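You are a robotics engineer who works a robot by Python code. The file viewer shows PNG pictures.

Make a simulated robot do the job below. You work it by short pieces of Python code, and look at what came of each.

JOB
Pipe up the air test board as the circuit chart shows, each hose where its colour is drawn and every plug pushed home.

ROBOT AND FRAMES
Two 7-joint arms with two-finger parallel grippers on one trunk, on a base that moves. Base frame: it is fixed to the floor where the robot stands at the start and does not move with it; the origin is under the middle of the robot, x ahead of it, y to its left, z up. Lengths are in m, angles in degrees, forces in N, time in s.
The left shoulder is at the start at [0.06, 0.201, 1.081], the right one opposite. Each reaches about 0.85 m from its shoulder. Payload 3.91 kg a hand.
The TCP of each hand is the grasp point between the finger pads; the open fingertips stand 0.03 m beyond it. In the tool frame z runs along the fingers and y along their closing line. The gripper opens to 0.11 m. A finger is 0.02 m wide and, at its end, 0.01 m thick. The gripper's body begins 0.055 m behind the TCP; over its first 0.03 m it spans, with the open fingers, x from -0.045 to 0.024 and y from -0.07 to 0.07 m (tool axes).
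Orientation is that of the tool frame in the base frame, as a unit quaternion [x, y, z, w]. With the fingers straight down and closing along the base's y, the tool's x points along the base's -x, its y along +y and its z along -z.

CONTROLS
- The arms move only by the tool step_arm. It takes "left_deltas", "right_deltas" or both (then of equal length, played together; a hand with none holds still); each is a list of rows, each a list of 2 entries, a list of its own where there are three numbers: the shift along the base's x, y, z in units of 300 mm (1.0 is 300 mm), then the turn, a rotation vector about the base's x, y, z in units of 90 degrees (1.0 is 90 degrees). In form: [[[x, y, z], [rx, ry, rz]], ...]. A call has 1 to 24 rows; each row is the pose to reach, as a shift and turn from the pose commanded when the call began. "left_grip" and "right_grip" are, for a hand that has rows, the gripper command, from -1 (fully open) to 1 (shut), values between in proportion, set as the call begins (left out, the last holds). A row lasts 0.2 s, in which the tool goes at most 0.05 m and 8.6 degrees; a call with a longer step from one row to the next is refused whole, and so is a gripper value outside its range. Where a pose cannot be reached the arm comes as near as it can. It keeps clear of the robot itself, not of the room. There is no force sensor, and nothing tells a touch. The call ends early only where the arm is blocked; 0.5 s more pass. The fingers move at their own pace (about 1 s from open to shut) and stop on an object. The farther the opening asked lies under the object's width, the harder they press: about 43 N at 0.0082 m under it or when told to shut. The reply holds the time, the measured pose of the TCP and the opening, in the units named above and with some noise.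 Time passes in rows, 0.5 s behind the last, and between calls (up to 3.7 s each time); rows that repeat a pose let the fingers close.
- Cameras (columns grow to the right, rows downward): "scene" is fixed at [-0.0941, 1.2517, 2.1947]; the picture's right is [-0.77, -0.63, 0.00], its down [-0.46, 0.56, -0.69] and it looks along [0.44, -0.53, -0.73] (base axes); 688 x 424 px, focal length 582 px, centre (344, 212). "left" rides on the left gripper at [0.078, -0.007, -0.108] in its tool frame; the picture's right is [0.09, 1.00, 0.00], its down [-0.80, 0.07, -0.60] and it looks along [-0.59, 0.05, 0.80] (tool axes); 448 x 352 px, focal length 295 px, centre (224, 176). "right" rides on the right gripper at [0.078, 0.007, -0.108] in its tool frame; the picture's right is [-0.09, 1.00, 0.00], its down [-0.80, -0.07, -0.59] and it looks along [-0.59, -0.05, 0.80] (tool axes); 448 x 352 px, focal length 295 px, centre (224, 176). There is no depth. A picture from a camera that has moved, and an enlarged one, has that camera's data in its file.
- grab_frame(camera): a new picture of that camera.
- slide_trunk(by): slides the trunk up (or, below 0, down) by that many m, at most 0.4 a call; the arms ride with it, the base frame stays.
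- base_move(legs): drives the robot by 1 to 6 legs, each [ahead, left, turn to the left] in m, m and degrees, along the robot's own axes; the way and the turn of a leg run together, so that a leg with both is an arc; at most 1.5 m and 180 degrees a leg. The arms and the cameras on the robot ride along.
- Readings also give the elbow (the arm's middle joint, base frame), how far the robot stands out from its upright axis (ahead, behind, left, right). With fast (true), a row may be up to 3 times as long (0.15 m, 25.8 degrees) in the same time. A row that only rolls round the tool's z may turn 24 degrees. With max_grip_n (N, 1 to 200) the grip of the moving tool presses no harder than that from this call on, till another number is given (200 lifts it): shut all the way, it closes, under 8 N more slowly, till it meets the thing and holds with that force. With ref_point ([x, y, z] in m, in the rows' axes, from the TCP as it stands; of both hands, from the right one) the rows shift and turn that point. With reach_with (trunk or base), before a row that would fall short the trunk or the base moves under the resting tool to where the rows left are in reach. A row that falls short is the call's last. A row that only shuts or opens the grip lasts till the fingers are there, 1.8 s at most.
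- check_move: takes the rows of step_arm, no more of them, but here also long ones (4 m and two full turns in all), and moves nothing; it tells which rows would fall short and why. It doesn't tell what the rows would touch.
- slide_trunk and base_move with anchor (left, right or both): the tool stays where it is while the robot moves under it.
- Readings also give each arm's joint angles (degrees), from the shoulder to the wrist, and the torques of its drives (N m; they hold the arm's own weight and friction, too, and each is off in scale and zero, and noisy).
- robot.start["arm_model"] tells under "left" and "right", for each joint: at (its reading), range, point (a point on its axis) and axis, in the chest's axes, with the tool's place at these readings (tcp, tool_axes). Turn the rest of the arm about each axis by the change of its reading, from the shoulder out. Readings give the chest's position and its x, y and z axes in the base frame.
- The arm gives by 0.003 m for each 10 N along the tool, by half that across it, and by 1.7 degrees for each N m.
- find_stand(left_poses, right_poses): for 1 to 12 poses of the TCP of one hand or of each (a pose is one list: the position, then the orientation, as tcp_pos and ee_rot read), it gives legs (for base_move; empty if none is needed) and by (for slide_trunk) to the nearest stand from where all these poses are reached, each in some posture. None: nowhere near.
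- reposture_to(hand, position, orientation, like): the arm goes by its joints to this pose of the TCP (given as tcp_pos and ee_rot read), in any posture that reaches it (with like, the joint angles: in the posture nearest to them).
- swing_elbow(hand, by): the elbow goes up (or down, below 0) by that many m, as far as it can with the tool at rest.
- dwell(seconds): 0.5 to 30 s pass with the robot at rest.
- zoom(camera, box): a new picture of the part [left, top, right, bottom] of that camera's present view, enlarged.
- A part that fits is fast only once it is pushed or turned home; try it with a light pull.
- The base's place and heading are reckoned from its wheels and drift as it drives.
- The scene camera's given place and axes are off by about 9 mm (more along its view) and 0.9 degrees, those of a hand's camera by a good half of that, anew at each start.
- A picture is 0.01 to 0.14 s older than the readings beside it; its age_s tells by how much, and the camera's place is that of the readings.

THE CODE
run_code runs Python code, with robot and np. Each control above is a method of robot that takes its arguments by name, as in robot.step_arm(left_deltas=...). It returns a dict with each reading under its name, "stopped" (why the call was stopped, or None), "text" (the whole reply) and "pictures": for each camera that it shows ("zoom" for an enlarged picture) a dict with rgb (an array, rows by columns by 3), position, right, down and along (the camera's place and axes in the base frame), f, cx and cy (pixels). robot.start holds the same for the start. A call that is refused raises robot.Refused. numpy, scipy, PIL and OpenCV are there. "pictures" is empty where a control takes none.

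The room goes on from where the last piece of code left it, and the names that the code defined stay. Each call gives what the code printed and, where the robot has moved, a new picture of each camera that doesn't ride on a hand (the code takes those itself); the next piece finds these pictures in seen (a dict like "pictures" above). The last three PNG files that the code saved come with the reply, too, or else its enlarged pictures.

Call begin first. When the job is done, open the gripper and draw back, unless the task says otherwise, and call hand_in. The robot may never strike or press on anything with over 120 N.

Request:
begin()

```text
The code runs in /workdir/runs/start0.
t: 0.0
left_tcp_pos: [0.3317, 0.2985, 1.1139]
left_ee_rot: [-0.001, 1.0, -0.001, -0.001]
left_grip_width: 0.1101
left_joint angles: [4.1, -5.6, 2.1, 110.1, -20.5, 75.6, 3.2]
left_joint torques: [-1.82, -4.48, 1.9, -5.91, -0.02, 0.06, 0.0]
left_elbow: [0.0274, 0.3143, 1.3987]
right_tcp_pos: [0.3778, 0.01, 1.1129]
right_ee_rot: [0.0, 1.0, -0.001, -0.001]
right_grip_width: 0.11
right_joint angles: [-44.5, 26.1, -3.9, 93.2, -13.9, 74.5, 46.1]
right_joint torques: [-3.55, -8.95, 0.98, -6.44, 0.13, 0.02, -0.05]
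right_elbow: [0.1671, -0.2054, 1.4001]
trunk travel left (down, up): [-0.525, 0.065]
robot x, y, heading: [-0.0027, 0.0005, -0.1]
stands out: [0.43, 0.287, 0.378, 0.298]
chest position: [0.0014, 0.0011, 1.0801]
chest axes: [[1.0, 0.0003, -0.0018], [-0.0003, 1.0, -0.0011], [0.0018, 0.0011, 1.0]]
at 0 s; pictures: scene
```

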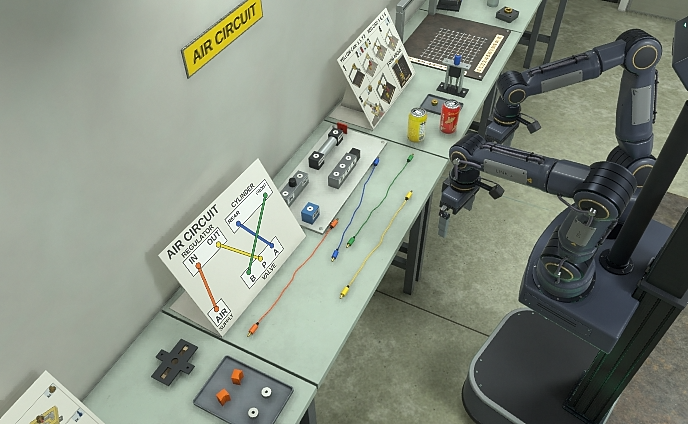

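```python
from PIL import Image
import json
def save(p,name,scale=1):
    im=Image.fromarray(np.asarray(p['rgb']).astype(np.uint8))
    if scale!=1: im=im.resize((im.width*scale,im.height*scale),Image.LANCZOS)
    im.save(name)
print(robot.start.keys())
print(robot.start['arm_model'])
r=robot.zoom(camera='scene',box=[150,150,320,340]); save(r['pictures']['zoom'],'a.png'); print(r['text'])
r=robot.zoom(camera='scene',box=[265,110,395,240]); save(r['pictures']['zoom'],'b.png')
r=robot.zoom(camera='scene',box=[235,140,435,345]); save(r['pictures']['zoom'],'c.png')
print({k:v for k,v in r['pictures']['zoom'].items() if k!='rgb'})
```

```text
dict_keys(['stopped', 'text', 't', 'left_tcp_pos', 'left_ee_rot', 'left_grip_width', 'left_joint angles', 'left_joint torques', 'left_elbow', 'right_tcp_pos', 'right_ee_rot', 'right_grip_width', 'right_joint angles', 'right_joint torques', 'right_elbow', 'trunk travel left (down, up)', 'robot x, y, heading', 'stands out', 'chest position', 'chest axes', 'pictures', 'arm_model'])
{'left': {'at': [4.08, -5.56, 2.14, 110.1, -20.51, 75.62, 3.22], 'range': [[-129.0, 129.0], [-84.0, 118.0], [-147.0, 147.0], [2.0, 152.0], [-164.0, 164.0], [-115.0, 115.0], [-172.0, 172.0]], 'point': [[0.0583, 0.1452, -0.1507], [0.058, 0.2002, 0.0005], [0.0481, 0.234, 0.0956], [0.0248, 0.313, 0.3174], [0.1215, 0.3076, 0.2928], [0.3268, 0.2961, 0.2407], [0.327, 0.2962, 0.1707]], 'axis': [[-0.0017, 0.3418, 0.9398], [-0.0705, 0.9374, -0.3411], [0.0983, -0.3337, -0.9375], [-0.0334, 0.9404, -0.3383], [-0.9678, 0.054, 0.2459], [0.0561, 0.9984, 0.0014], [-0.0026, -0.0012, 1.0]], 'slides': [False, False, False, False, False, False, False], 'tcp': [0.3273, 0.2964, 0.0357], 'tool_axes': [[-1.0, 0.0, -0.0026], [0.0, 1.0, 0.0012], [0.0026, 0.0012, -1.0]]}, 'right': {'at': [-44.48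, 26.13, -3.94, 93.18, -13.85, 74.5, 46.06], 'range': [[-129.0, 129.0], [-84.0, 118.0], [-147.0, 147.0], [2.0, 152.0], [-164.0, 164.0], [-115.0, 115.0], [-172.0, 172.0]], 'point': [[0.0583, -0.1473, -0.1511], [0.058, -0.2026, 0.0], [0.0897, -0.2046, 0.0963], [0.1637, -0.2091, 0.3211], [0.2305, -0.1398, 0.2946], [0.3724, 0.0076, 0.2385], [0.3726, 0.0077, 0.1685]], 'axis': [[0.0017, 0.344, -0.939], [-0.7012, 0.6699, 0.2441], [0.3125, -0.0191, 0.9497], [-0.6555, 0.7193, 0.2301], [0.6691, 0.6944, -0.2646], [-0.7203, 0.6937, -0.0008], [0.0024, 0.0014, -1.0]], 'slides': [False, False, False, False, False, False, False], 'tcp': [0.3729, 0.0079, 0.0335], 'tool_axes': [[-1.0, -0.0003, -0.0024], [-0.0003, 1.0, 0.0014], [0.0024, 0.0014, -1.0]]}}
2.23 times; it has an f, cx and cy of its own
{'position': array([-0.0941,  1.2517,  2.1947]), 'right': array([-0.7749, -0.632 ,  0.    ]), 'down': array([-0.4583,  0.5619, -0.6887]), 'along': array([ 0.4353, -0.5337, -0.7251]), 'f': 1204.7, 'cx': 362.6, 'cy': 148.9, 'age_s': 0.128}
at 0 s; pictures: a.png, b.png, c.png
```

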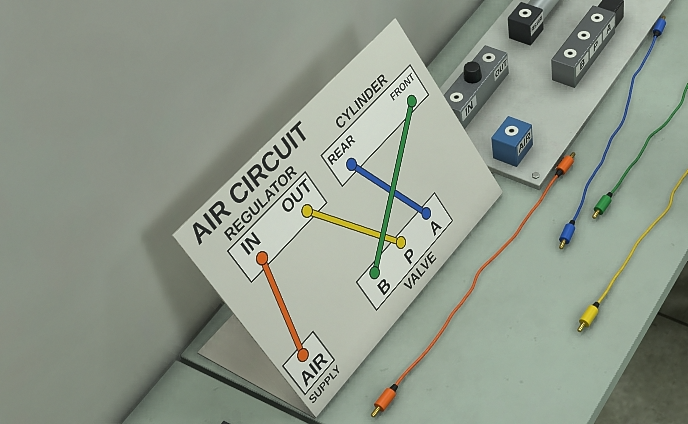

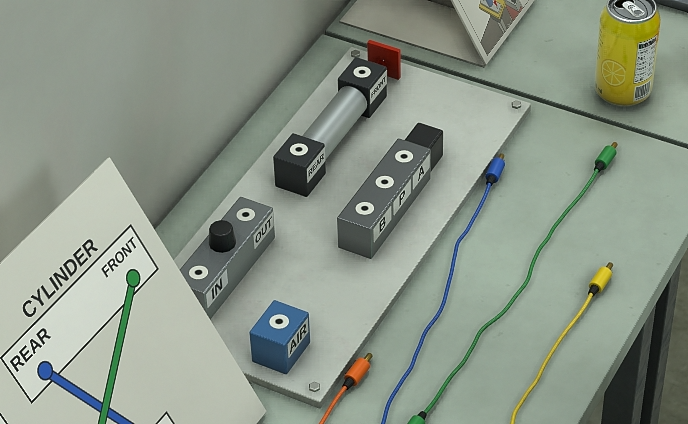

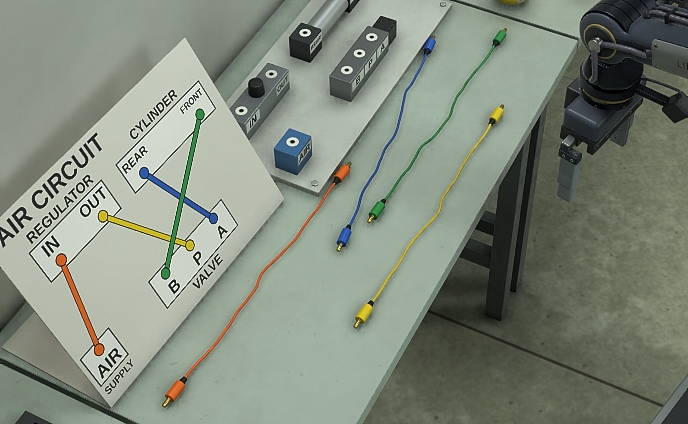

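```python
from scipy.spatial.transform import Rotation as Rot
pl=robot.grab_frame(camera='left')['pictures']['left']; save(pl,'a.png',2)
pr=robot.grab_frame(camera='right')['pictures']['right']; save(pr,'b.png',2)
for p in (pl,pr): print({k:v for k,v in p.items() if k!='rgb'})
sc=robot.start['pictures']['scene']
def ray(p,u,v):
    d=np.array(p['along'])+np.array(p['right'])*(u-p['cx'])/p['f']+np.array(p['down'])*(v-p['cy'])/p['f']
    return np.array(p['position']),d/np.linalg.norm(d)
def onz(p,u,v,z):
    o,d=ray(p,u,v); return o+d*(z-o[2])/d[2]
def proj(p,X):
    d=np.array(X)-np.array(p['position']); z=d@np.array(p['along'])
    return np.array([p['cx']+p['f']*(d@np.array(p['right']))/z,p['cy']+p['f']*(d@np.array(p['down']))/z])
for z in (0.7,0.8,0.9):
    print(z,[onz(sc,u,v,z).round(3) for u,v in [(318,385),(450,160),(252,330),(409,195),(311,207),(335,132)]])
r=robot.zoom(camera='scene',box=[320,235,380,305]); save(r['pictures']['zoom'],'c.png')
```

```text
{'position': array([0.2541, 0.2918, 1.2249]), 'right': array([-0.0885,  0.9961, -0.0011]), 'down': array([0.8014, 0.0718, 0.5938]), 'along': array([ 0.5916,  0.0516, -0.8046]), 'f': 294.8, 'cx': 224.0, 'cy': 176.0, 'age_s': 0.026}
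{'position': array([0.2992, 0.0167, 1.222 ]), 'right': array([ 0.0883,  0.9961, -0.0031]), 'down': array([ 0.8017, -0.0692,  0.5937]), 'along': array([ 0.5912, -0.0549, -0.8047]), 'f': 294.8, 'cx': 224.0, 'cy': 176.0, 'age_s': 0.042}
0.7 [array([0.443, 0.707, 0.7  ]), array([ 0.661, -0.322,  0.7  ]), array([0.71 , 0.698, 0.7  ]), array([ 0.674, -0.064,  0.7  ]), array([0.91 , 0.207, 0.7  ]), array([ 1.115, -0.173,  0.7  ])]
0.8 [array([0.407, 0.744, 0.8  ]), array([ 0.61 , -0.217,  0.8  ]), array([0.656, 0.735, 0.8  ]), array([0.622, 0.024, 0.8  ]), array([0.843, 0.277, 0.8  ]), array([ 1.034, -0.078,  0.8  ])]
0.9 [array([0.371, 0.78 , 0.9  ]), array([ 0.56 , -0.112,  0.9  ]), array([0.602, 0.772, 0.9  ]), array([0.571, 0.112, 0.9  ]), array([0.776, 0.347, 0.9  ]), array([0.954, 0.017, 0.9  ])]
at 0 s; pictures: a.png, b.png, c.png
```

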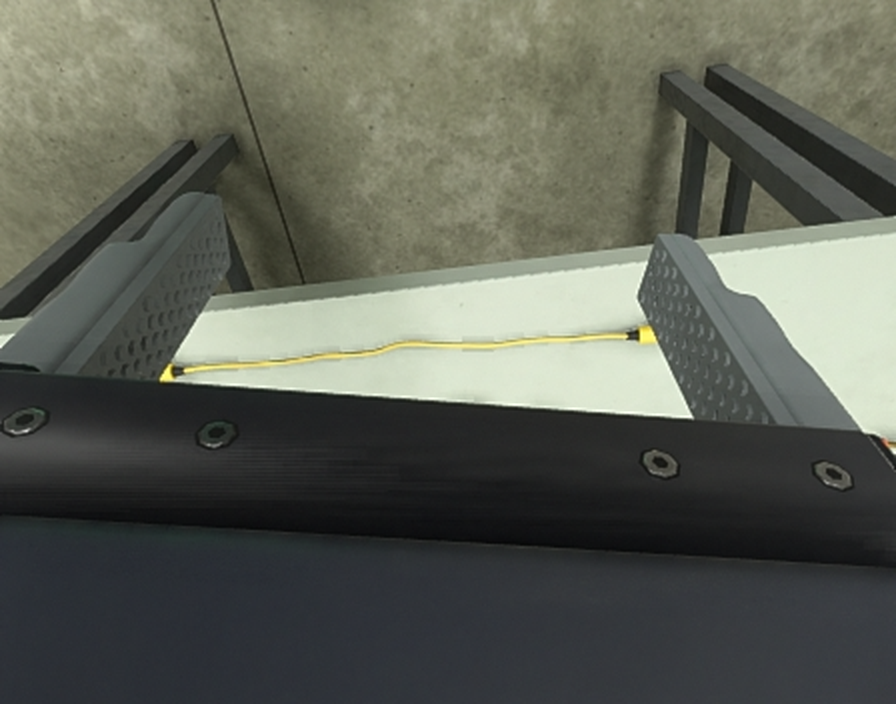

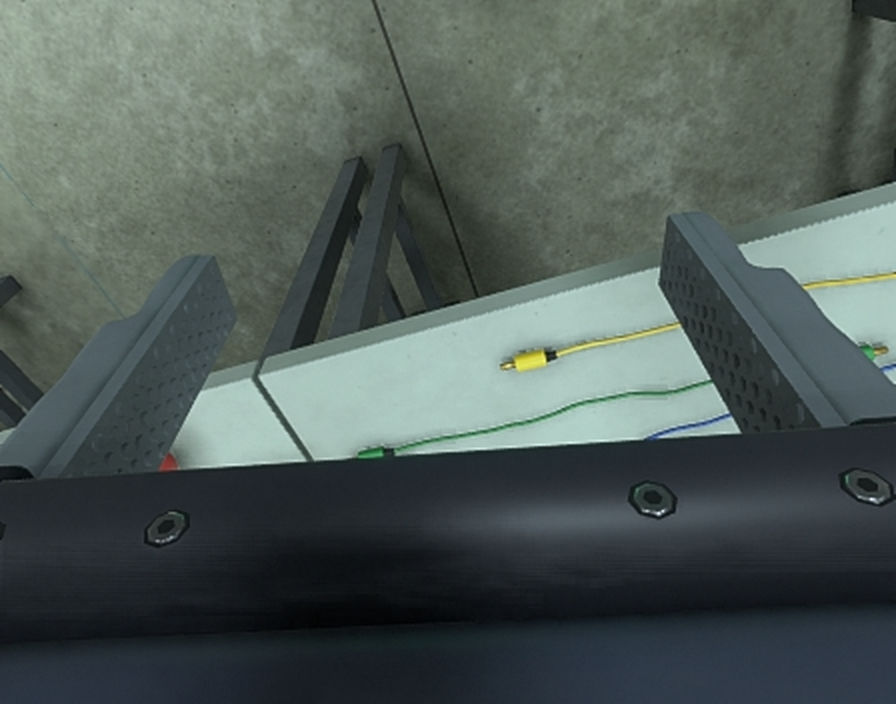

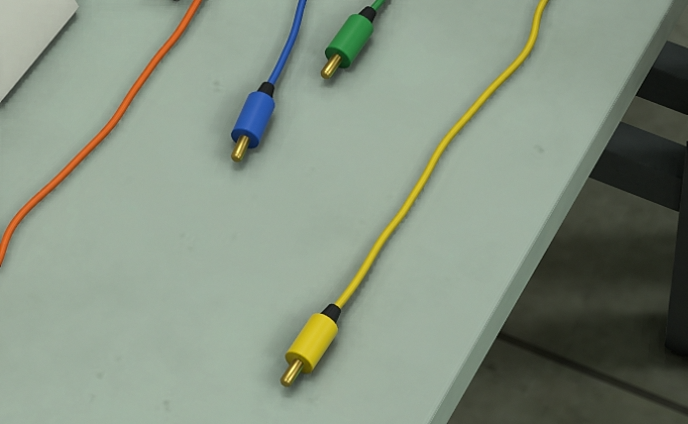

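```python
def tri(obs):
    A=np.zeros((3,3));b=np.zeros(3)
    for p,u,v in obs:
        o,d=ray(p,u,v);M=np.eye(3)-np.outer(d,d);A+=M;b+=M@o
    X=np.linalg.solve(A,b)
    return X,[ (proj(p,X)-[u,v]).round(1) for p,u,v in obs]
print(tri([(sc,408.5,196),(pr,531/2,360/2)]))
print(tri([(sc,450,160),(pr,257/2,376/2)]))
X=tri([(sc,408.5,196),(pr,531/2,360/2)])[0]
z=X[2]-0.008
for n,(u,v) in dict(tc=(318,385),tc2=(450,160),o1=(254,328),o2=(334,223),y1=(346,291),y2=(409,195),b1=(335,254),b2=(376,161),g1=(351,242),g2=(410,158),air=(311,207),front=(333,132),boardc=(324,233),boardc2=(387,141),back=(162,308)).items():
    print(n,onz(sc,u,v,z).round(3))
```

```text
(array([0.60285007, 0.05778212, 0.83127387]), [array([0.3, 0.5]), array([-0.2,  1.2])])
(array([ 0.58574612, -0.16635714,  0.84761763]), [array([0. , 0.2]), array([-0.1,  0.3])])
tc [0.398 0.752 0.823]
tc2 [ 0.599 -0.193  0.823]
o1 [0.644 0.736 0.823]
o2 [0.723 0.3   0.823]
y1 [0.527 0.482 0.823]
y2 [0.61  0.044 0.823]
b1 [0.639 0.396 0.823]
b2 [ 0.799 -0.022  0.823]
g1 [0.631 0.328 0.823]
g2 [ 0.715 -0.112  0.823]
air [0.827 0.293 0.823]
front [ 1.021 -0.051  0.823]
boardc [0.72  0.352 0.823]
boardc2 [ 0.834 -0.136  0.823]
back [0.89  0.853 0.823]
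at 0 s; pictures: none, as the robot has not moved
```

```python
for z in (0.05,0.15,0.25,0.3):
    print(z,[onz(sc,u,v,z).round(3) for u,v in [(465,395),(470,370),(495,335),(515,312),(535,310)]])
print('legs',[onz(sc,u,v,0).round(3) for u,v in [(409,294),(417,284)]], onz(pl,668/2,75/2,0),onz(pl,715/2,68/2,0),onz(pl,185/2,143/2,0),onz(pl,228/2,138/2,0))
ports_sc={}
zb=robot.zoom(camera='scene',box=[265,110,395,240])['pictures']['zoom']
for n,(u,v) in dict(AIR=(279,321),IN=(198,272),OUT=(245,214),REAR=(298,149),FRONT=(362,72),B=(365,208),P=(384,182),A=(403,156)).items():
    ports_sc[n]=onz(zb,u,v,0.875);print(n,ports_sc[n].round(3))
r=robot.zoom(camera='scene',box=[430,0,688,424]); save(r['pictures']['zoom'],'a.png',2)
```

```text
0.05 [array([0.203, 0.139, 0.05 ]), array([0.243, 0.033, 0.05 ]), array([ 0.245, -0.174,  0.05 ]), array([ 0.234, -0.332,  0.05 ]), array([ 0.171, -0.397,  0.05 ])]
0.15 [array([0.189, 0.191, 0.15 ]), array([0.227, 0.09 , 0.15 ]), array([ 0.229, -0.108,  0.15 ]), array([ 0.219, -0.258,  0.15 ]), array([ 0.159, -0.32 ,  0.15 ])]
0.25 [array([0.175, 0.243, 0.25 ]), array([0.212, 0.147, 0.25 ]), array([ 0.213, -0.041,  0.25 ]), array([ 0.204, -0.184,  0.25 ]), array([ 0.147, -0.243,  0.25 ])]
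0.3 [array([0.168, 0.269, 0.3  ]), array([0.204, 0.175, 0.3  ]), array([ 0.205, -0.008,  0.3  ]), array([ 0.196, -0.147,  0.3  ]), array([ 0.14 , -0.205,  0.3  ])]
legs [array([ 0.665, -0.15 ,  0.   ]), array([ 0.669, -0.22 ,  0.   ])] [0.45984093 0.73198727 0.        ] [0.43989419 0.8172905  0.        ] [ 0.67302286 -0.21305503  0.        ] [ 6.55004380e-01 -1.23989393e-01 -2.22044605e-16]
AIR [0.791 0.336 0.875]
IN [0.897 0.336 0.875]
OUT [0.918 0.244 0.875]
REAR [0.942 0.134 0.875]
FRONT [ 0.972 -0.007  0.875]
B [0.829 0.16  0.875]
P [0.839 0.117 0.875]
A [0.849 0.073 0.875]
at 0 s; pictures: a.png
```

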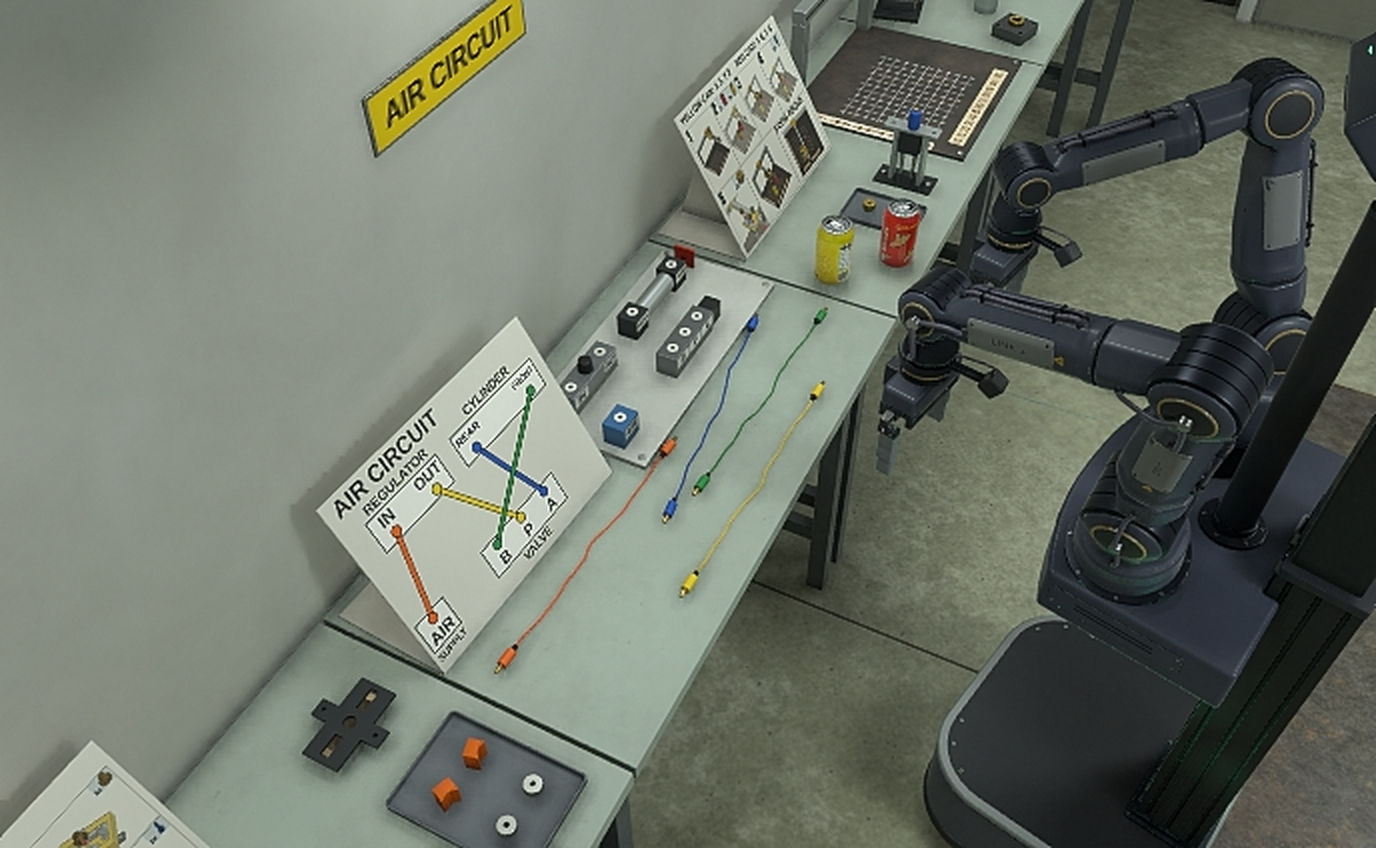

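```python
r=robot.base_move(legs=[[0.0,0.0,12.0],[0.24,0.03,0.0]])
print(r['text'])
rs=[robot.grab_frame(camera='left') for i in range(3)]
print(rs[0].keys(), rs[0]['text'])
rs=[robot.dwell(seconds=0.5) for i in range(6)]
for x in rs: print(x['t'],x['left_tcp_pos'],x['left_ee_rot'],x['robot x, y, heading'])
```

```text
t: 2.9
left_tcp_pos: [0.4937, 0.438, 1.1141]
left_ee_rot: [-0.101, 0.995, -0.001, -0.001]
left_grip_width: 0.1101
left_joint angles: [4.1, -5.3, 2.1, 109.9, -20.5, 75.7, 3.1]
left_joint torques: [-1.8, -4.85, 1.99, -5.75, 0.02, 0.12, -0.02]
left_elbow: [0.196, 0.392, 1.3989]
right_tcp_pos: [0.5962, 0.1642, 1.1116]
right_ee_rot: [-0.101, 0.995, -0.001, -0.001]
right_grip_width: 0.11
right_joint angles: [-44.4, 26.4, -4.0, 93.0, -13.8, 74.6, 46.0]
right_joint torques: [-4.84, -9.01, 1.43, -6.77, 0.09, 0.14, 0.03]
right_elbow: [0.4334, -0.0887, 1.3991]
trunk travel left (down, up): [-0.525, 0.065]
robot x, y, heading: [0.2272, 0.0807, 11.4]
stands out: [0.431, 0.287, 0.377, 0.298]
chest position: [0.229, 0.0798, 1.0808]
chest axes: [[0.9797, 0.2006, -0.0016], [-0.2006, 0.9797, -0.0008], [0.0014, 0.0011, 1.0]]
dict_keys(['stopped', 'text', 'taken', 'pictures']) taken
3.4 [0.4933, 0.438, 1.113] [-0.101, 0.995, -0.001, 0.0] [0.2271, 0.0806, 11.4]
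3.9 [0.4932, 0.4379, 1.113] [-0.101, 0.995, -0.001, 0.0] [0.227, 0.0806, 11.4]
4.4 [0.4932, 0.4379, 1.113] [-0.101, 0.995, -0.001, 0.0] [0.227, 0.0806, 11.4]
4.9 [0.4932, 0.4379, 1.113] [-0.101, 0.995, -0.001, 0.0] [0.2271, 0.0806, 11.4]
5.4 [0.4932, 0.4379, 1.113] [-0.101, 0.995, -0.001, 0.0] [0.2271, 0.0806, 11.4]
6.0 [0.4932, 0.4379, 1.113] [-0.101, 0.995, -0.001, 0.0] [0.2271, 0.0806, 11.4]
at 6 s; pictures: scene
```

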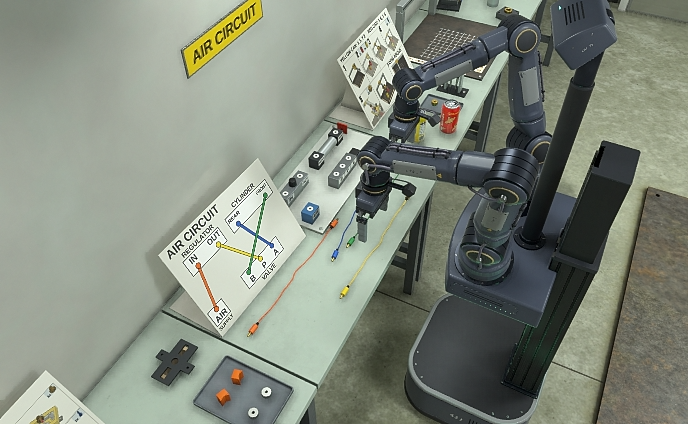

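```python
TH=np.radians(11.6)
U=np.array([np.cos(TH),np.sin(TH),0]);V=np.array([-np.sin(TH),np.cos(TH),0]);Z=np.array([0,0,1.])
RW=np.stack([U,V,Z],1)
def W(u,v,z): return RW@np.array([u,v,z])
def toW(p): return RW.T@np.array(p)
state={'r':rs[-1]}
def upd(r):
    if 'left_tcp_pos' in r: state['r']=r
    return r
def pose(h):
    r=state['r']; return np.array(r[h+'_tcp_pos']),Rot.from_quat(r[h+'_ee_rot'])
def ori(az=0,tilt=0,roll=0):
    # fingers down, camera toward robot; tilt>0: fingers swing ahead (camera goes below); az about vertical (work frame)
    R0=Rot.from_matrix(np.array([[-1,0,0],[0,1,0],[0,0,-1.]]))
    return Rot.from_matrix(RW)*Rot.from_euler('z',az,degrees=True)*Rot.from_euler('y',-tilt,degrees=True)*R0*Rot.from_euler('z',roll,degrees=True)
def mkrows(dp,rv,step=0.035,astep=7.0,n=None,ease=True):
    if n is None: n=max(1,int(np.ceil(max(np.linalg.norm(dp)/step,np.degrees(np.linalg.norm(rv))/astep))))
    return [[list(map(float,dp*(i/n)/0.3)),list(map(float,rv*(i/n)/(np.pi/2)))] for i in range(1,n+1)]
def show(h=None):
    r=state['r']
    for hh in ([h] if h else ['left','right']):
        p,R=pose(hh);M=RW.T@R.as_matrix()
        print(hh,'W',toW(p).round(4),'z',M[:,2].round(3),'x',M[:,0].round(3),'w',r[hh+'_grip_width'],'q',r[hh+'_joint angles'],'elb',toW(r[hh+'_elbow']).round(2))
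def rel(h,dp=(0,0,0),rv=(0,0,0),grip=None,step=0.035,astep=7.0,hold=0,**kw):
    dp=np.array(dp,float);rv=np.array(rv,float)
    n=max(1,int(np.ceil(max(np.linalg.norm(dp)/step,np.degrees(np.linalg.norm(rv))/astep))))
    k=int(np.ceil(n/(24-hold)))
    for j in range(k):
        rows=mkrows(dp/k,rv/k,step,astep)
        if j==k-1: rows+= [rows[-1]]*hold
        a={h+'_deltas':rows}
        if grip is not None: a[h+'_grip']=float(grip)
        r=upd(robot.step_arm(**a,**kw))
        if r['stopped']:
            print('STOPPED',r['stopped']);break
    return r
def goto(h,p=None,R=None,**kw):
    p0,R0=pose(h)
    dp=np.zeros(3) if p is None else np.array(p)-p0
    rv=np.zeros(3) if R is None else (R*R0.inv()).as_rotvec()
    return rel(h,dp,rv,**kw)
def chk(h,ps):
    p0,R0=pose(h)
    rows=[[list(map(float,(np.array(p)-p0)/0.3)),list(map(float,(R*R0.inv()).as_rotvec()/(np.pi/2)))] for p,R in ps]
    return robot.check_move(**{h+'_deltas':rows})['text']
def gw(w): return float(np.clip(1-2*w/0.11,-1,1))
shots=[]
def snap(h,name=None,scale=2,box=None):
    if box is None: p=robot.grab_frame(camera=h)['pictures'][h]
    else: p=robot.zoom(camera=h,box=[int(b) for b in box])['pictures']['zoom']
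    p=dict(p);p['h']=h
    if h!='scene': p['pose']=pose(h)
    shots.append(p);p['id']=len(shots)-1
    if name: save(p,name,scale)
    return p
print(chk('right',[(W(0.78,-0.12,1.06),ori())]))
print(chk('left',[(W(0.70,0.16,1.06),ori())]))
goto('right',W(0.78,-0.12,1.06),ori())
goto('left',W(0.72,0.16,1.06),ori())
show()
a=snap('left','a.png');b=snap('right','b.png');print(a['id'],b['id'])
```

```text
every row is in reach
every row is in reach
left W [0.719  0.1609 1.0617] z [-0.    -0.002 -1.   ] x [-1.  0.  0.] w 0.1101 q [-10.5, 28.9, 9.7, 89.3, -24.9, 71.0, 29.4] elb [0.46 0.31 1.37]
right W [ 0.7779 -0.1192  1.0608] z [-0.    -0.002 -1.   ] x [-1.  0.  0.] w 0.11 q [-19.1, 36.6, -9.5, 75.4, -14.7, 72.9, 16.1] elb [ 0.49 -0.2   1.36]
0 1
at 11 s; pictures: scene, a.png, b.png
```

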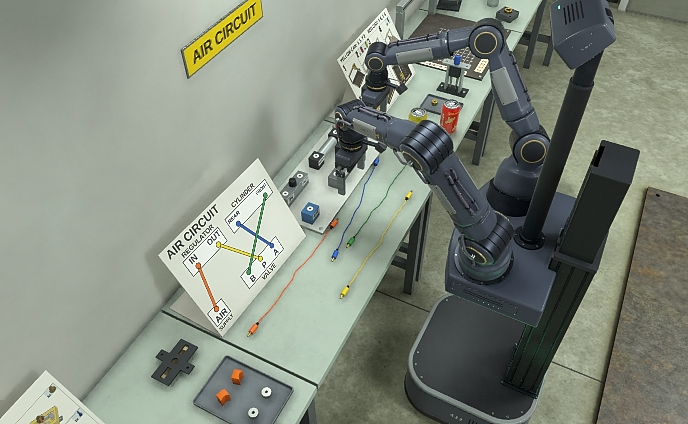

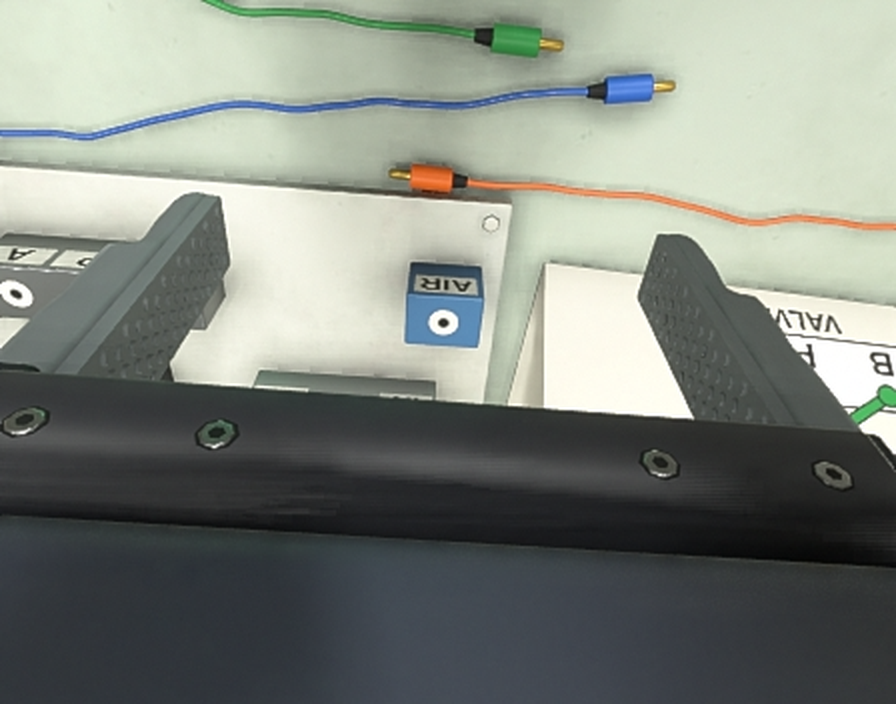

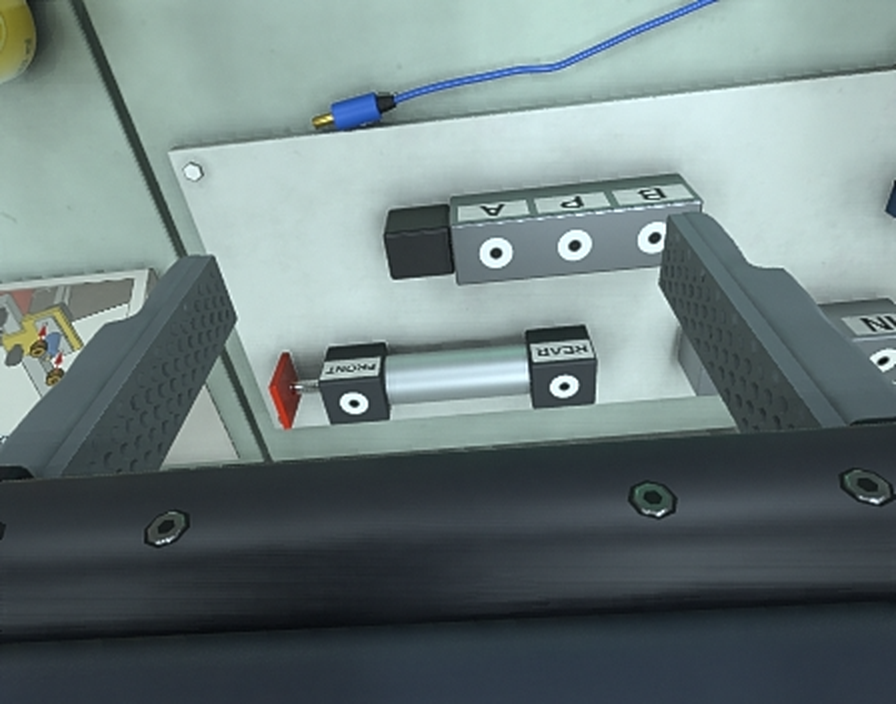

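```python
snap('right','a.png',1,box=[220,80,340,160]);snap('left','b.png',1,box=[185,65,265,130]);snap('right','c.png',1,box=[368,130,448,200])
```

```text
at 11 s; pictures: a.png, b.png, c.png
```

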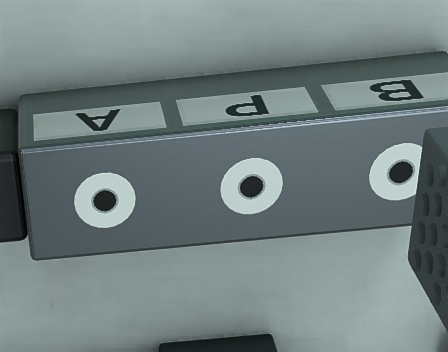

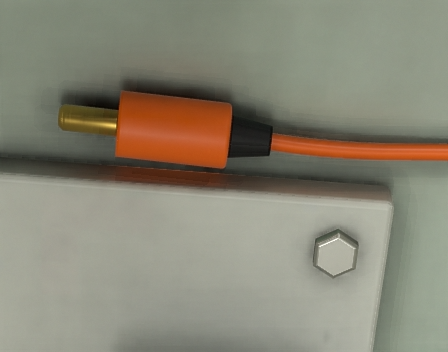

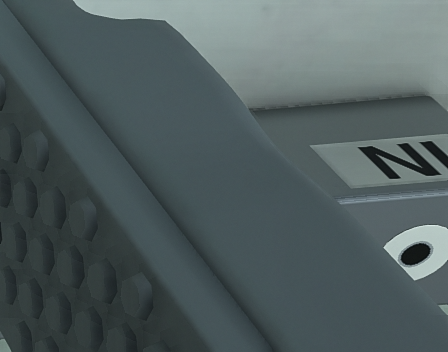

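```python
import cv2
ports={n:p.copy() for n,p in ports_sc.items()}
print(tri([(shots[1],496/2,252/2),(shots[0],14/2,294/2)]))
for n,(u,v) in dict(A=(496,252),P=(575,245),B=(655,238),REAR=(564,386),FRONT=(354,403),IN=(884,360)).items():
    print(n,toW(onz(shots[1],u/2,v/2,0.885)).round(4),toW(onz(sc,*proj(sc,ports_sc[n]),0.885)).round(4))
print(toW(onz(shots[0],443/2,322/2,0.885)))
def find_ring(p,X,rad=0.0095):
    img=np.asarray(p['rgb']).astype(np.float32)
    g=cv2.GaussianBlur(img.min(2),(0,0),1.0)
    c=proj(p,X); dist=(np.array(X)-p['position'])@p['along']; rp=rad*p['f']/dist
    best=None
    hi=np.percentile(g,99.5)
    for th in np.linspace(0.85,0.55,7)*hi:
        m=(g>th).astype(np.uint8)
        cs,hh=cv2.findContours(m,cv2.RETR_CCOMP,cv2.CHAIN_APPROX_NONE)
        for i,cn in enumerate(cs):
            if hh[0][i][3]!=-1 or hh[0][i][2]==-1 or len(cn)<30: continue
            (x,y),(a,b),an=cv2.fitEllipse(cn)
            if not (0.7*rp<max(a,b)/2<1.4*rp): continue
            pts=cn[:,0,:].astype(float)-[x,y];t=np.radians(an)
            q=pts@np.array([[np.cos(t),-np.sin(t)],[np.sin(t),np.cos(t)]])
            e=np.std(np.hypot(q[:,0]/(a/2),q[:,1]/(b/2)))
            if e>0.025: continue
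            d=np.hypot(x-c[0],y-c[1])
            if d>2.2*rp: continue
            if best is None or e<best[0]: best=(e,x+0.5,y+0.5,max(a,b)/2*dist/p['f'])
    return best
obs=[]
def survey(h,names=None,store=True):
    full=snap(h);out={}
    for n in (names or ports):
        X=ports[n];c=proj(full,X);dist=(X-full['position'])@full['along']
        if dist<0.03: continue
        hw=max(37,0.028*full['f']/dist);hv=hw*352/448
        if not(8<c[0]<440 and 8<c[1]<215): continue
        l=np.clip(c[0]-hw,0,448-2*hw);t=np.clip(c[1]-hv,0,352-2*hv)
        z=snap(h,box=[l,t,l+2*hw,t+2*hv])
        b=find_ring(z,X)
        if b:
            out[n]=(z,b[1],b[2])
            if store: obs.append((n,h,z,b[1],b[2]))
            print(' ',n,toW(onz(z,b[1],b[2],X[2])).round(4),'r',round(b[3],4),end=';')
    print()
    return full,out
for n in ports: ports[n]=onz(sc,*proj(sc,ports_sc[n]),0.885)
f,o=survey('left');f,o=survey('right')
```

```text
(array([0.85993172, 0.07420716, 0.85479843]), [array([-0.5, -2.1]), array([0.4, 2.1])])
A [ 0.8447 -0.101   0.885 ] [ 0.8414 -0.089   0.885 ]
P [ 0.8443 -0.0593  0.885 ] [ 0.8401 -0.044   0.885 ]
B [ 0.8439 -0.0177  0.885 ] [ 8.389e-01 -3.000e-04  8.850e-01]
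REAR [ 0.941  -0.0624  0.885 ] [ 0.9439 -0.0479  0.885 ]
FRONT [ 0.9435 -0.1959  0.885 ] [ 0.9449 -0.1917  0.885 ]
IN [0.9373 0.1294 0.885 ] [0.9405 0.157  0.885 ]
[0.8314116  0.16787785 0.885     ]
  AIR [0.8318 0.1683 0.885 ] r 0.0087;
  REAR [ 0.9414 -0.0621  0.885 ] r 0.0089;  FRONT [ 0.9438 -0.1958  0.885 ] r 0.0088;  P [ 0.8445 -0.0594  0.885 ] r 0.009;  A [ 0.8453 -0.101   0.885 ] r 0.0085;
at 11 s; pictures: 039_zoom.png, 040_zoom.png, 041_zoom.png
```

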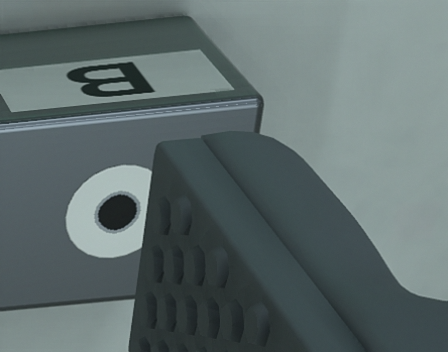

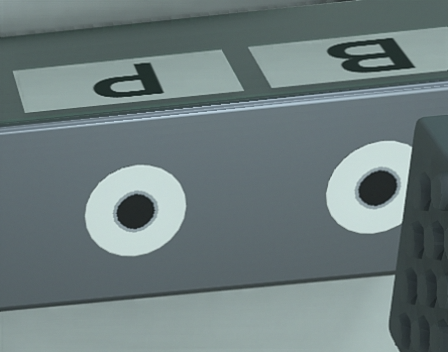

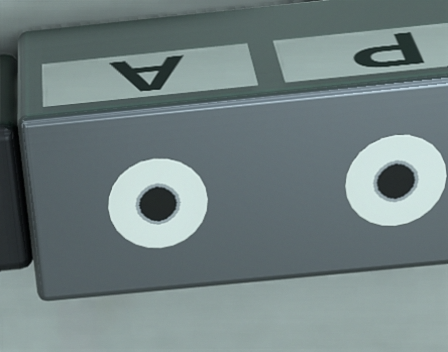

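```python
for n,h,z,u,v in obs: ports[n]=onz(z,u,v,0.865)
ports['B']=onz(shots[1],655/2,238/2,0.865);ports['IN']=onz(shots[1],884/2,360/2,0.865);ports['OUT']=ports['IN']-0.095*V
goto('left',W(0.56,0.36,1.10),ori())
poses=[(W(0.83,-0.12,0.99),ori(0,0)),(W(0.84,0.06,1.0),ori(0,0)),(W(0.76,0.05,0.99),ori(0,30)),(W(0.76,-0.12,0.97),ori(0,40)),(W(0.82,-0.16,0.99),ori(50,20)),(W(0.86,-0.08,1.0),ori(85,10)),(W(0.84,0.0,1.0),ori(-45,10))]
print(chk('right',poses))
for p,R in poses[:4]:
    goto('right',p,R);upd(robot.dwell(seconds=0.5));show('right');f,o=survey('right')
save(f,'a.png',2)
```

```text
every row is in reach
right W [ 0.831  -0.121   0.9906] z [-0.    -0.002 -1.   ] x [-1.  0.  0.] w 0.11 q [-14.2, 48.9, -9.3, 66.2, -13.8, 68.6, 13.3] elb [ 0.55 -0.19  1.31]
  REAR [ 0.9578 -0.0592  0.865 ] r 0.0092;  FRONT [ 0.9602 -0.2009  0.865 ] r 0.0094;  P [ 0.8551 -0.0561  0.865 ] r 0.0099;  A [ 0.8558 -0.1001  0.865 ] r 0.0093;
right W [0.8377 0.0598 0.998 ] z [-0.003  0.008 -1.   ] x [-1.     0.     0.003] w 0.11 q [-28.3, 64.1, -7.2, 46.7, -11.5, 77.9, 27.9] elb [ 0.56 -0.09  1.27]
  AIR [0.8526 0.1689 0.865 ] r 0.0103;  IN [0.9565 0.148  0.865 ] r 0.0095;  OUT [0.958  0.0554 0.865 ] r 0.0092;  REAR [ 0.9599 -0.0557  0.865 ] r 0.0095;  B [ 0.8559 -0.0087  0.865 ] r 0.0097;  P [ 0.8567 -0.0529  0.865 ] r 0.01;  A [ 0.8575 -0.0971  0.865 ] r 0.0106;
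right W [0.7629 0.0526 0.9925] z [ 0.5   -0.008 -0.866] x [-0.866 -0.003 -0.5  ] w 0.11 q [-52.1, 46.2, -26.3, 96.9, -30.6, 28.3, 55.8] elb [ 0.45 -0.07  1.37]
  AIR [0.8436 0.1668 0.865 ] r 0.0104;  IN [0.9447 0.1467 0.865 ] r 0.0096;  OUT [0.9465 0.0565 0.865 ] r 0.0091;  REAR [ 0.9486 -0.0518  0.865 ] r 0.0095;  FRONT [ 0.9515 -0.1907  0.865 ] r 0.0108;  B [ 0.8472 -0.0061  0.865 ] r 0.0094;  P [ 0.8481 -0.0493  0.865 ] r 0.01;  A [ 0.849  -0.0924  0.865 ] r 0.0106;
right W [ 0.7579 -0.1244  0.9695] z [ 0.644  0.004 -0.765] x [-0.765  0.002 -0.644] w 0.11 q [-50.1, 41.3, -51.1, 118.8, -41.5, -7.1, 53.2] elb [ 0.44 -0.1   1.38]
  OUT [0.9364 0.042  0.865 ] r 0.0106;  REAR [ 0.9391 -0.0634  0.865 ] r 0.0095;  FRONT [ 0.9428 -0.1994  0.865 ] r 0.0095;  B [ 0.8401 -0.0184  0.865 ] r 0.0106;  P [ 0.8411 -0.0605  0.865 ] r 0.0097;  A [ 0.8421 -0.1027  0.865 ] r 0.0093;
at 21 s; pictures: scene, a.png
```

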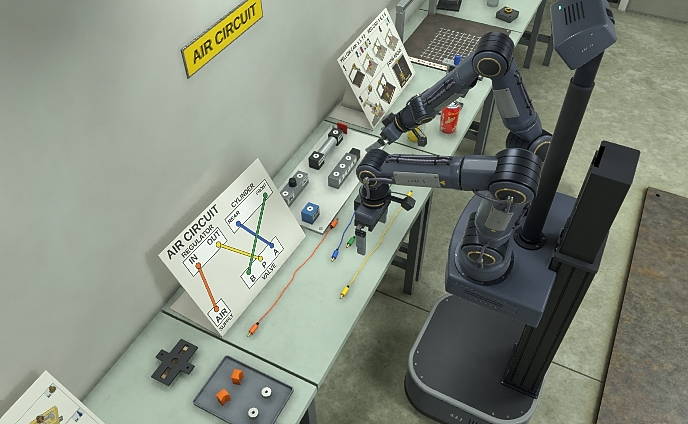

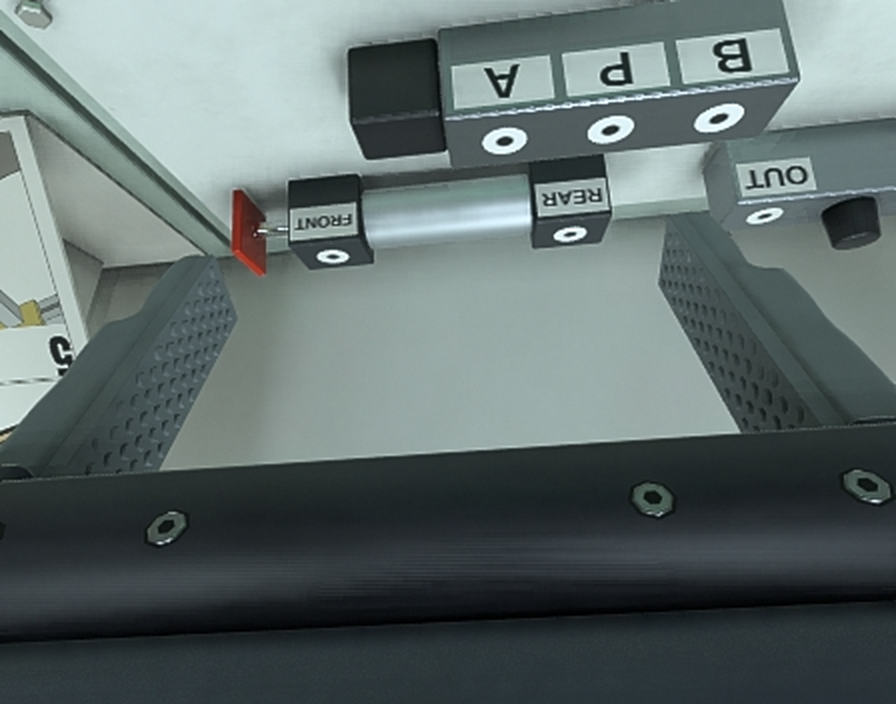

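```python
for n in ports:
    oo=[(z,u,v) for nn,h,z,u,v in obs if nn==n]
    if len(oo)>=3: ports[n]=tri(oo)[0]
    print(n,toW(ports[n]).round(4))
ports['AIR'][2]=ports['IN'][2]=ports['P'][2]
for p,R in poses[4:]:
    goto('right',p,R);upd(robot.dwell(seconds=0.5));show('right');f,o=survey('right')
goto('right',W(0.66,-0.25,1.10),ori());show('right')
posesL=[(W(0.78,0.11,1.02),ori(0,0)),(W(0.84,0.05,1.0),ori(0,0)),(W(0.84,-0.06,1.0),ori(-40,15)),(W(0.87,0.08,1.0),ori(-85,10)),(W(0.76,0.08,0.98),ori(0,38)),(W(0.80,0.06,1.0),ori(40,10))]
print(chk('left',posesL))
save(f,'a.png',2)
```

```text
AIR [0.8535 0.1712 0.8563]
IN [0.954  0.1465 0.865 ]
OUT [0.9664 0.0561 0.853 ]
REAR [ 0.9662 -0.0581  0.8551]
FRONT [ 0.9704 -0.2056  0.8535]
B [ 0.8593 -0.0105  0.8539]
P [ 0.8591 -0.0551  0.8556]
A [ 0.86   -0.1007  0.8556]
right W [ 0.8206 -0.1596  0.9894] z [ 0.218  0.266 -0.939] x [-0.605 -0.719 -0.344] w 0.11 q [20.4, 41.2, 31.4, 82.7, -32.2, 51.7, -31.9] elb [ 0.51 -0.33  1.3 ]
  IN [0.964  0.1512 0.8556] r 0.0096;  OUT [0.9691 0.0595 0.853 ] r 0.0098;  REAR [ 0.9695 -0.0586  0.8551] r 0.0097;  FRONT [ 0.9749 -0.2064  0.8535] r 0.0112;  B [ 0.8619 -0.0085  0.8539] r 0.0097;  P [ 0.8621 -0.0561  0.8556] r 0.0096;  A [ 0.8631 -0.1019  0.8556] r 0.0095;
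right W [ 0.8612 -0.0799  1.0009] z [ 0.015  0.17  -0.985] x [-0.087 -0.981 -0.171] w 0.11 q [5.2, 56.8, 33.3, 56.6, -38.6, 76.9, -59.2] elb [ 0.58 -0.26  1.24]
  OUT [0.9699 0.0564 0.853 ] r 0.01;  REAR [ 0.9715 -0.0606  0.8551] r 0.0108;  B [ 0.8635 -0.0111  0.8539] r 0.0096;  P [ 0.8644 -0.058   0.8556] r 0.0096;
right W [0.8393 0.0017 0.9996] z [ 0.117 -0.124 -0.985] x [-0.702  0.692 -0.17 ] w 0.11 q [-23.0, 56.5, 1.7, 59.8, -30.8, 71.3, 79.5] elb [ 0.56 -0.13  1.29]
  OUT [0.9663 0.061  0.853 ] r 0.0114;  REAR [ 0.9669 -0.0541  0.8551] r 0.0097;  B [ 0.8592 -0.0059  0.8539] r 0.0098;  P [ 0.8596 -0.0513  0.8556] r 0.0097;  A [ 0.8605 -0.0971  0.8556] r 0.0098;
right W [ 0.6614 -0.2519  1.1004] z [ 0.003  0.008 -1.   ] x [-1.     0.006 -0.003] w 0.11 q [8.5, 10.6, 9.6, 97.0, -22.4, 73.9, 7.9] elb [ 0.36 -0.29  1.39]
every row is in reach
at 32 s; pictures: scene, a.png
```

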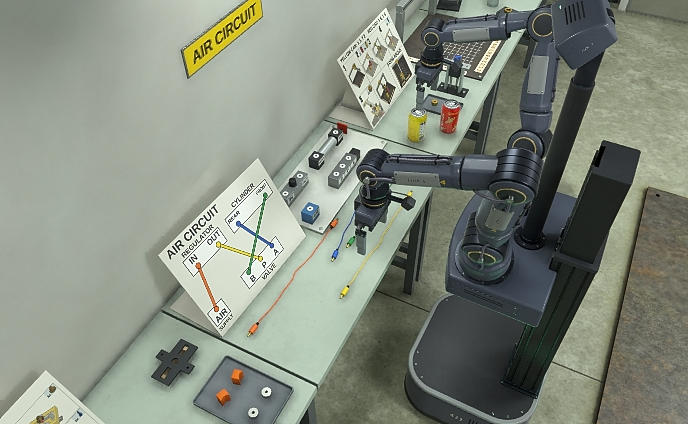

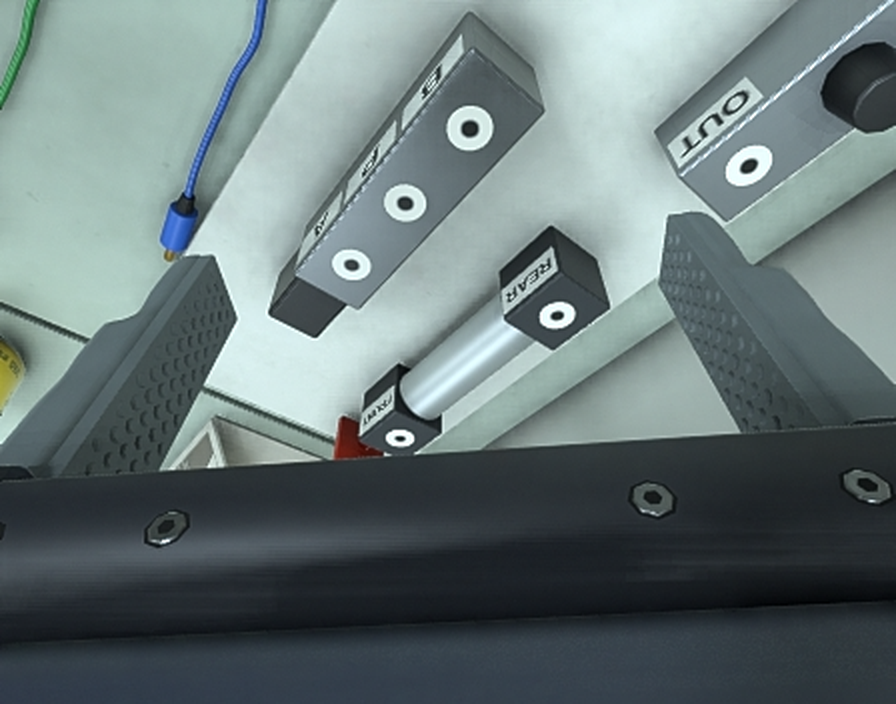

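```python
for n,(u,v) in dict(br=(305,237),bl=(222,336),back=(167,308)).items(): print(n,toW(onz(sc,u,v,0.81)).round(3))
for z in (1.0,1.05,1.1): print(z,toW(onz(sc,259,158,z)).round(3),toW(onz(sc,158,255,z)).round(3))
print(toW(onz(shots[0],545/2,263/2,0.81)))
ports['IN']=W(0.966,0.152,0.855);ports['AIR']=W(0.858,0.173,0.855)
posesL=[(W(0.78,0.11,1.02),ori(0,0)),(W(0.84,0.05,1.0),ori(0,0)),(W(0.84,-0.06,1.0),ori(-40,15)),(W(0.87,0.04,1.02),ori(-85,10)),(W(0.76,0.08,0.98),ori(0,38)),(W(0.78,0.06,1.0),ori(40,10))]
for p,R in posesL[:3]:
    goto('left',p,R);upd(robot.dwell(seconds=0.5));show('left');f,o=survey('left')
save(f,'a.png',2)
```

```text
br [0.827 0.233 0.81 ]
bl [0.848 0.647 0.81 ]
back [1.04  0.645 0.81 ]
1.0 [1.026 0.157 1.   ] [1.048 0.606 1.   ]
1.05 [0.99  0.202 1.05 ] [1.011 0.633 1.05 ]
1.1 [0.953 0.248 1.1  ] [0.974 0.66  1.1  ]
[0.82641233 0.2371141  0.81      ]
left W [0.78   0.1097 1.0193] z [ 0.004  0.002 -1.   ] x [-1.     0.    -0.004] w 0.1101 q [-14.2, 43.8, 8.0, 75.5, -26.1, 70.2, 31.4] elb [0.52 0.26 1.33]
  AIR [0.8493 0.1685 0.855 ] r 0.0097;  A [ 0.8518 -0.097   0.8556] r 0.0113;
left W [0.843  0.05   1.0002] z [-0.006 -0.001 -1.   ] x [-1.     0.     0.006] w 0.1101 q [-18.2, 60.1, 7.8, 51.6, -25.6, 78.3, 30.1] elb [0.58 0.2  1.27]
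  AIR [0.8519 0.1683 0.855 ] r 0.0107;  IN [0.956  0.1461 0.855 ] r 0.0098;  OUT [0.9583 0.0528 0.853 ] r 0.0094;  REAR [ 0.9577 -0.0591  0.8551] r 0.0099;  B [ 0.8541 -0.0114  0.8539] r 0.0101;  P [ 0.854  -0.0557  0.8556] r 0.0107;  A [ 0.8545 -0.1002  0.8556] r 0.0113;
left W [ 0.8401 -0.0582  0.9995] z [ 0.202 -0.169 -0.965] x [-0.738  0.621 -0.263] w 0.1101 q [-21.5, 61.2, 17.2, 57.8, -34.3, 60.9, 3.9] elb [0.58 0.19 1.28]
  OUT [0.9598 0.0586 0.853 ] r 0.0121;  REAR [ 0.9583 -0.0531  0.8551] r 0.0097;  FRONT [ 0.9603 -0.1954  0.8535] r 0.0094;  P [ 0.8553 -0.0495  0.8556] r 0.0096;  A [ 0.8557 -0.0935  0.8556] r 0.0095;
at 40 s; pictures: scene, a.png
```

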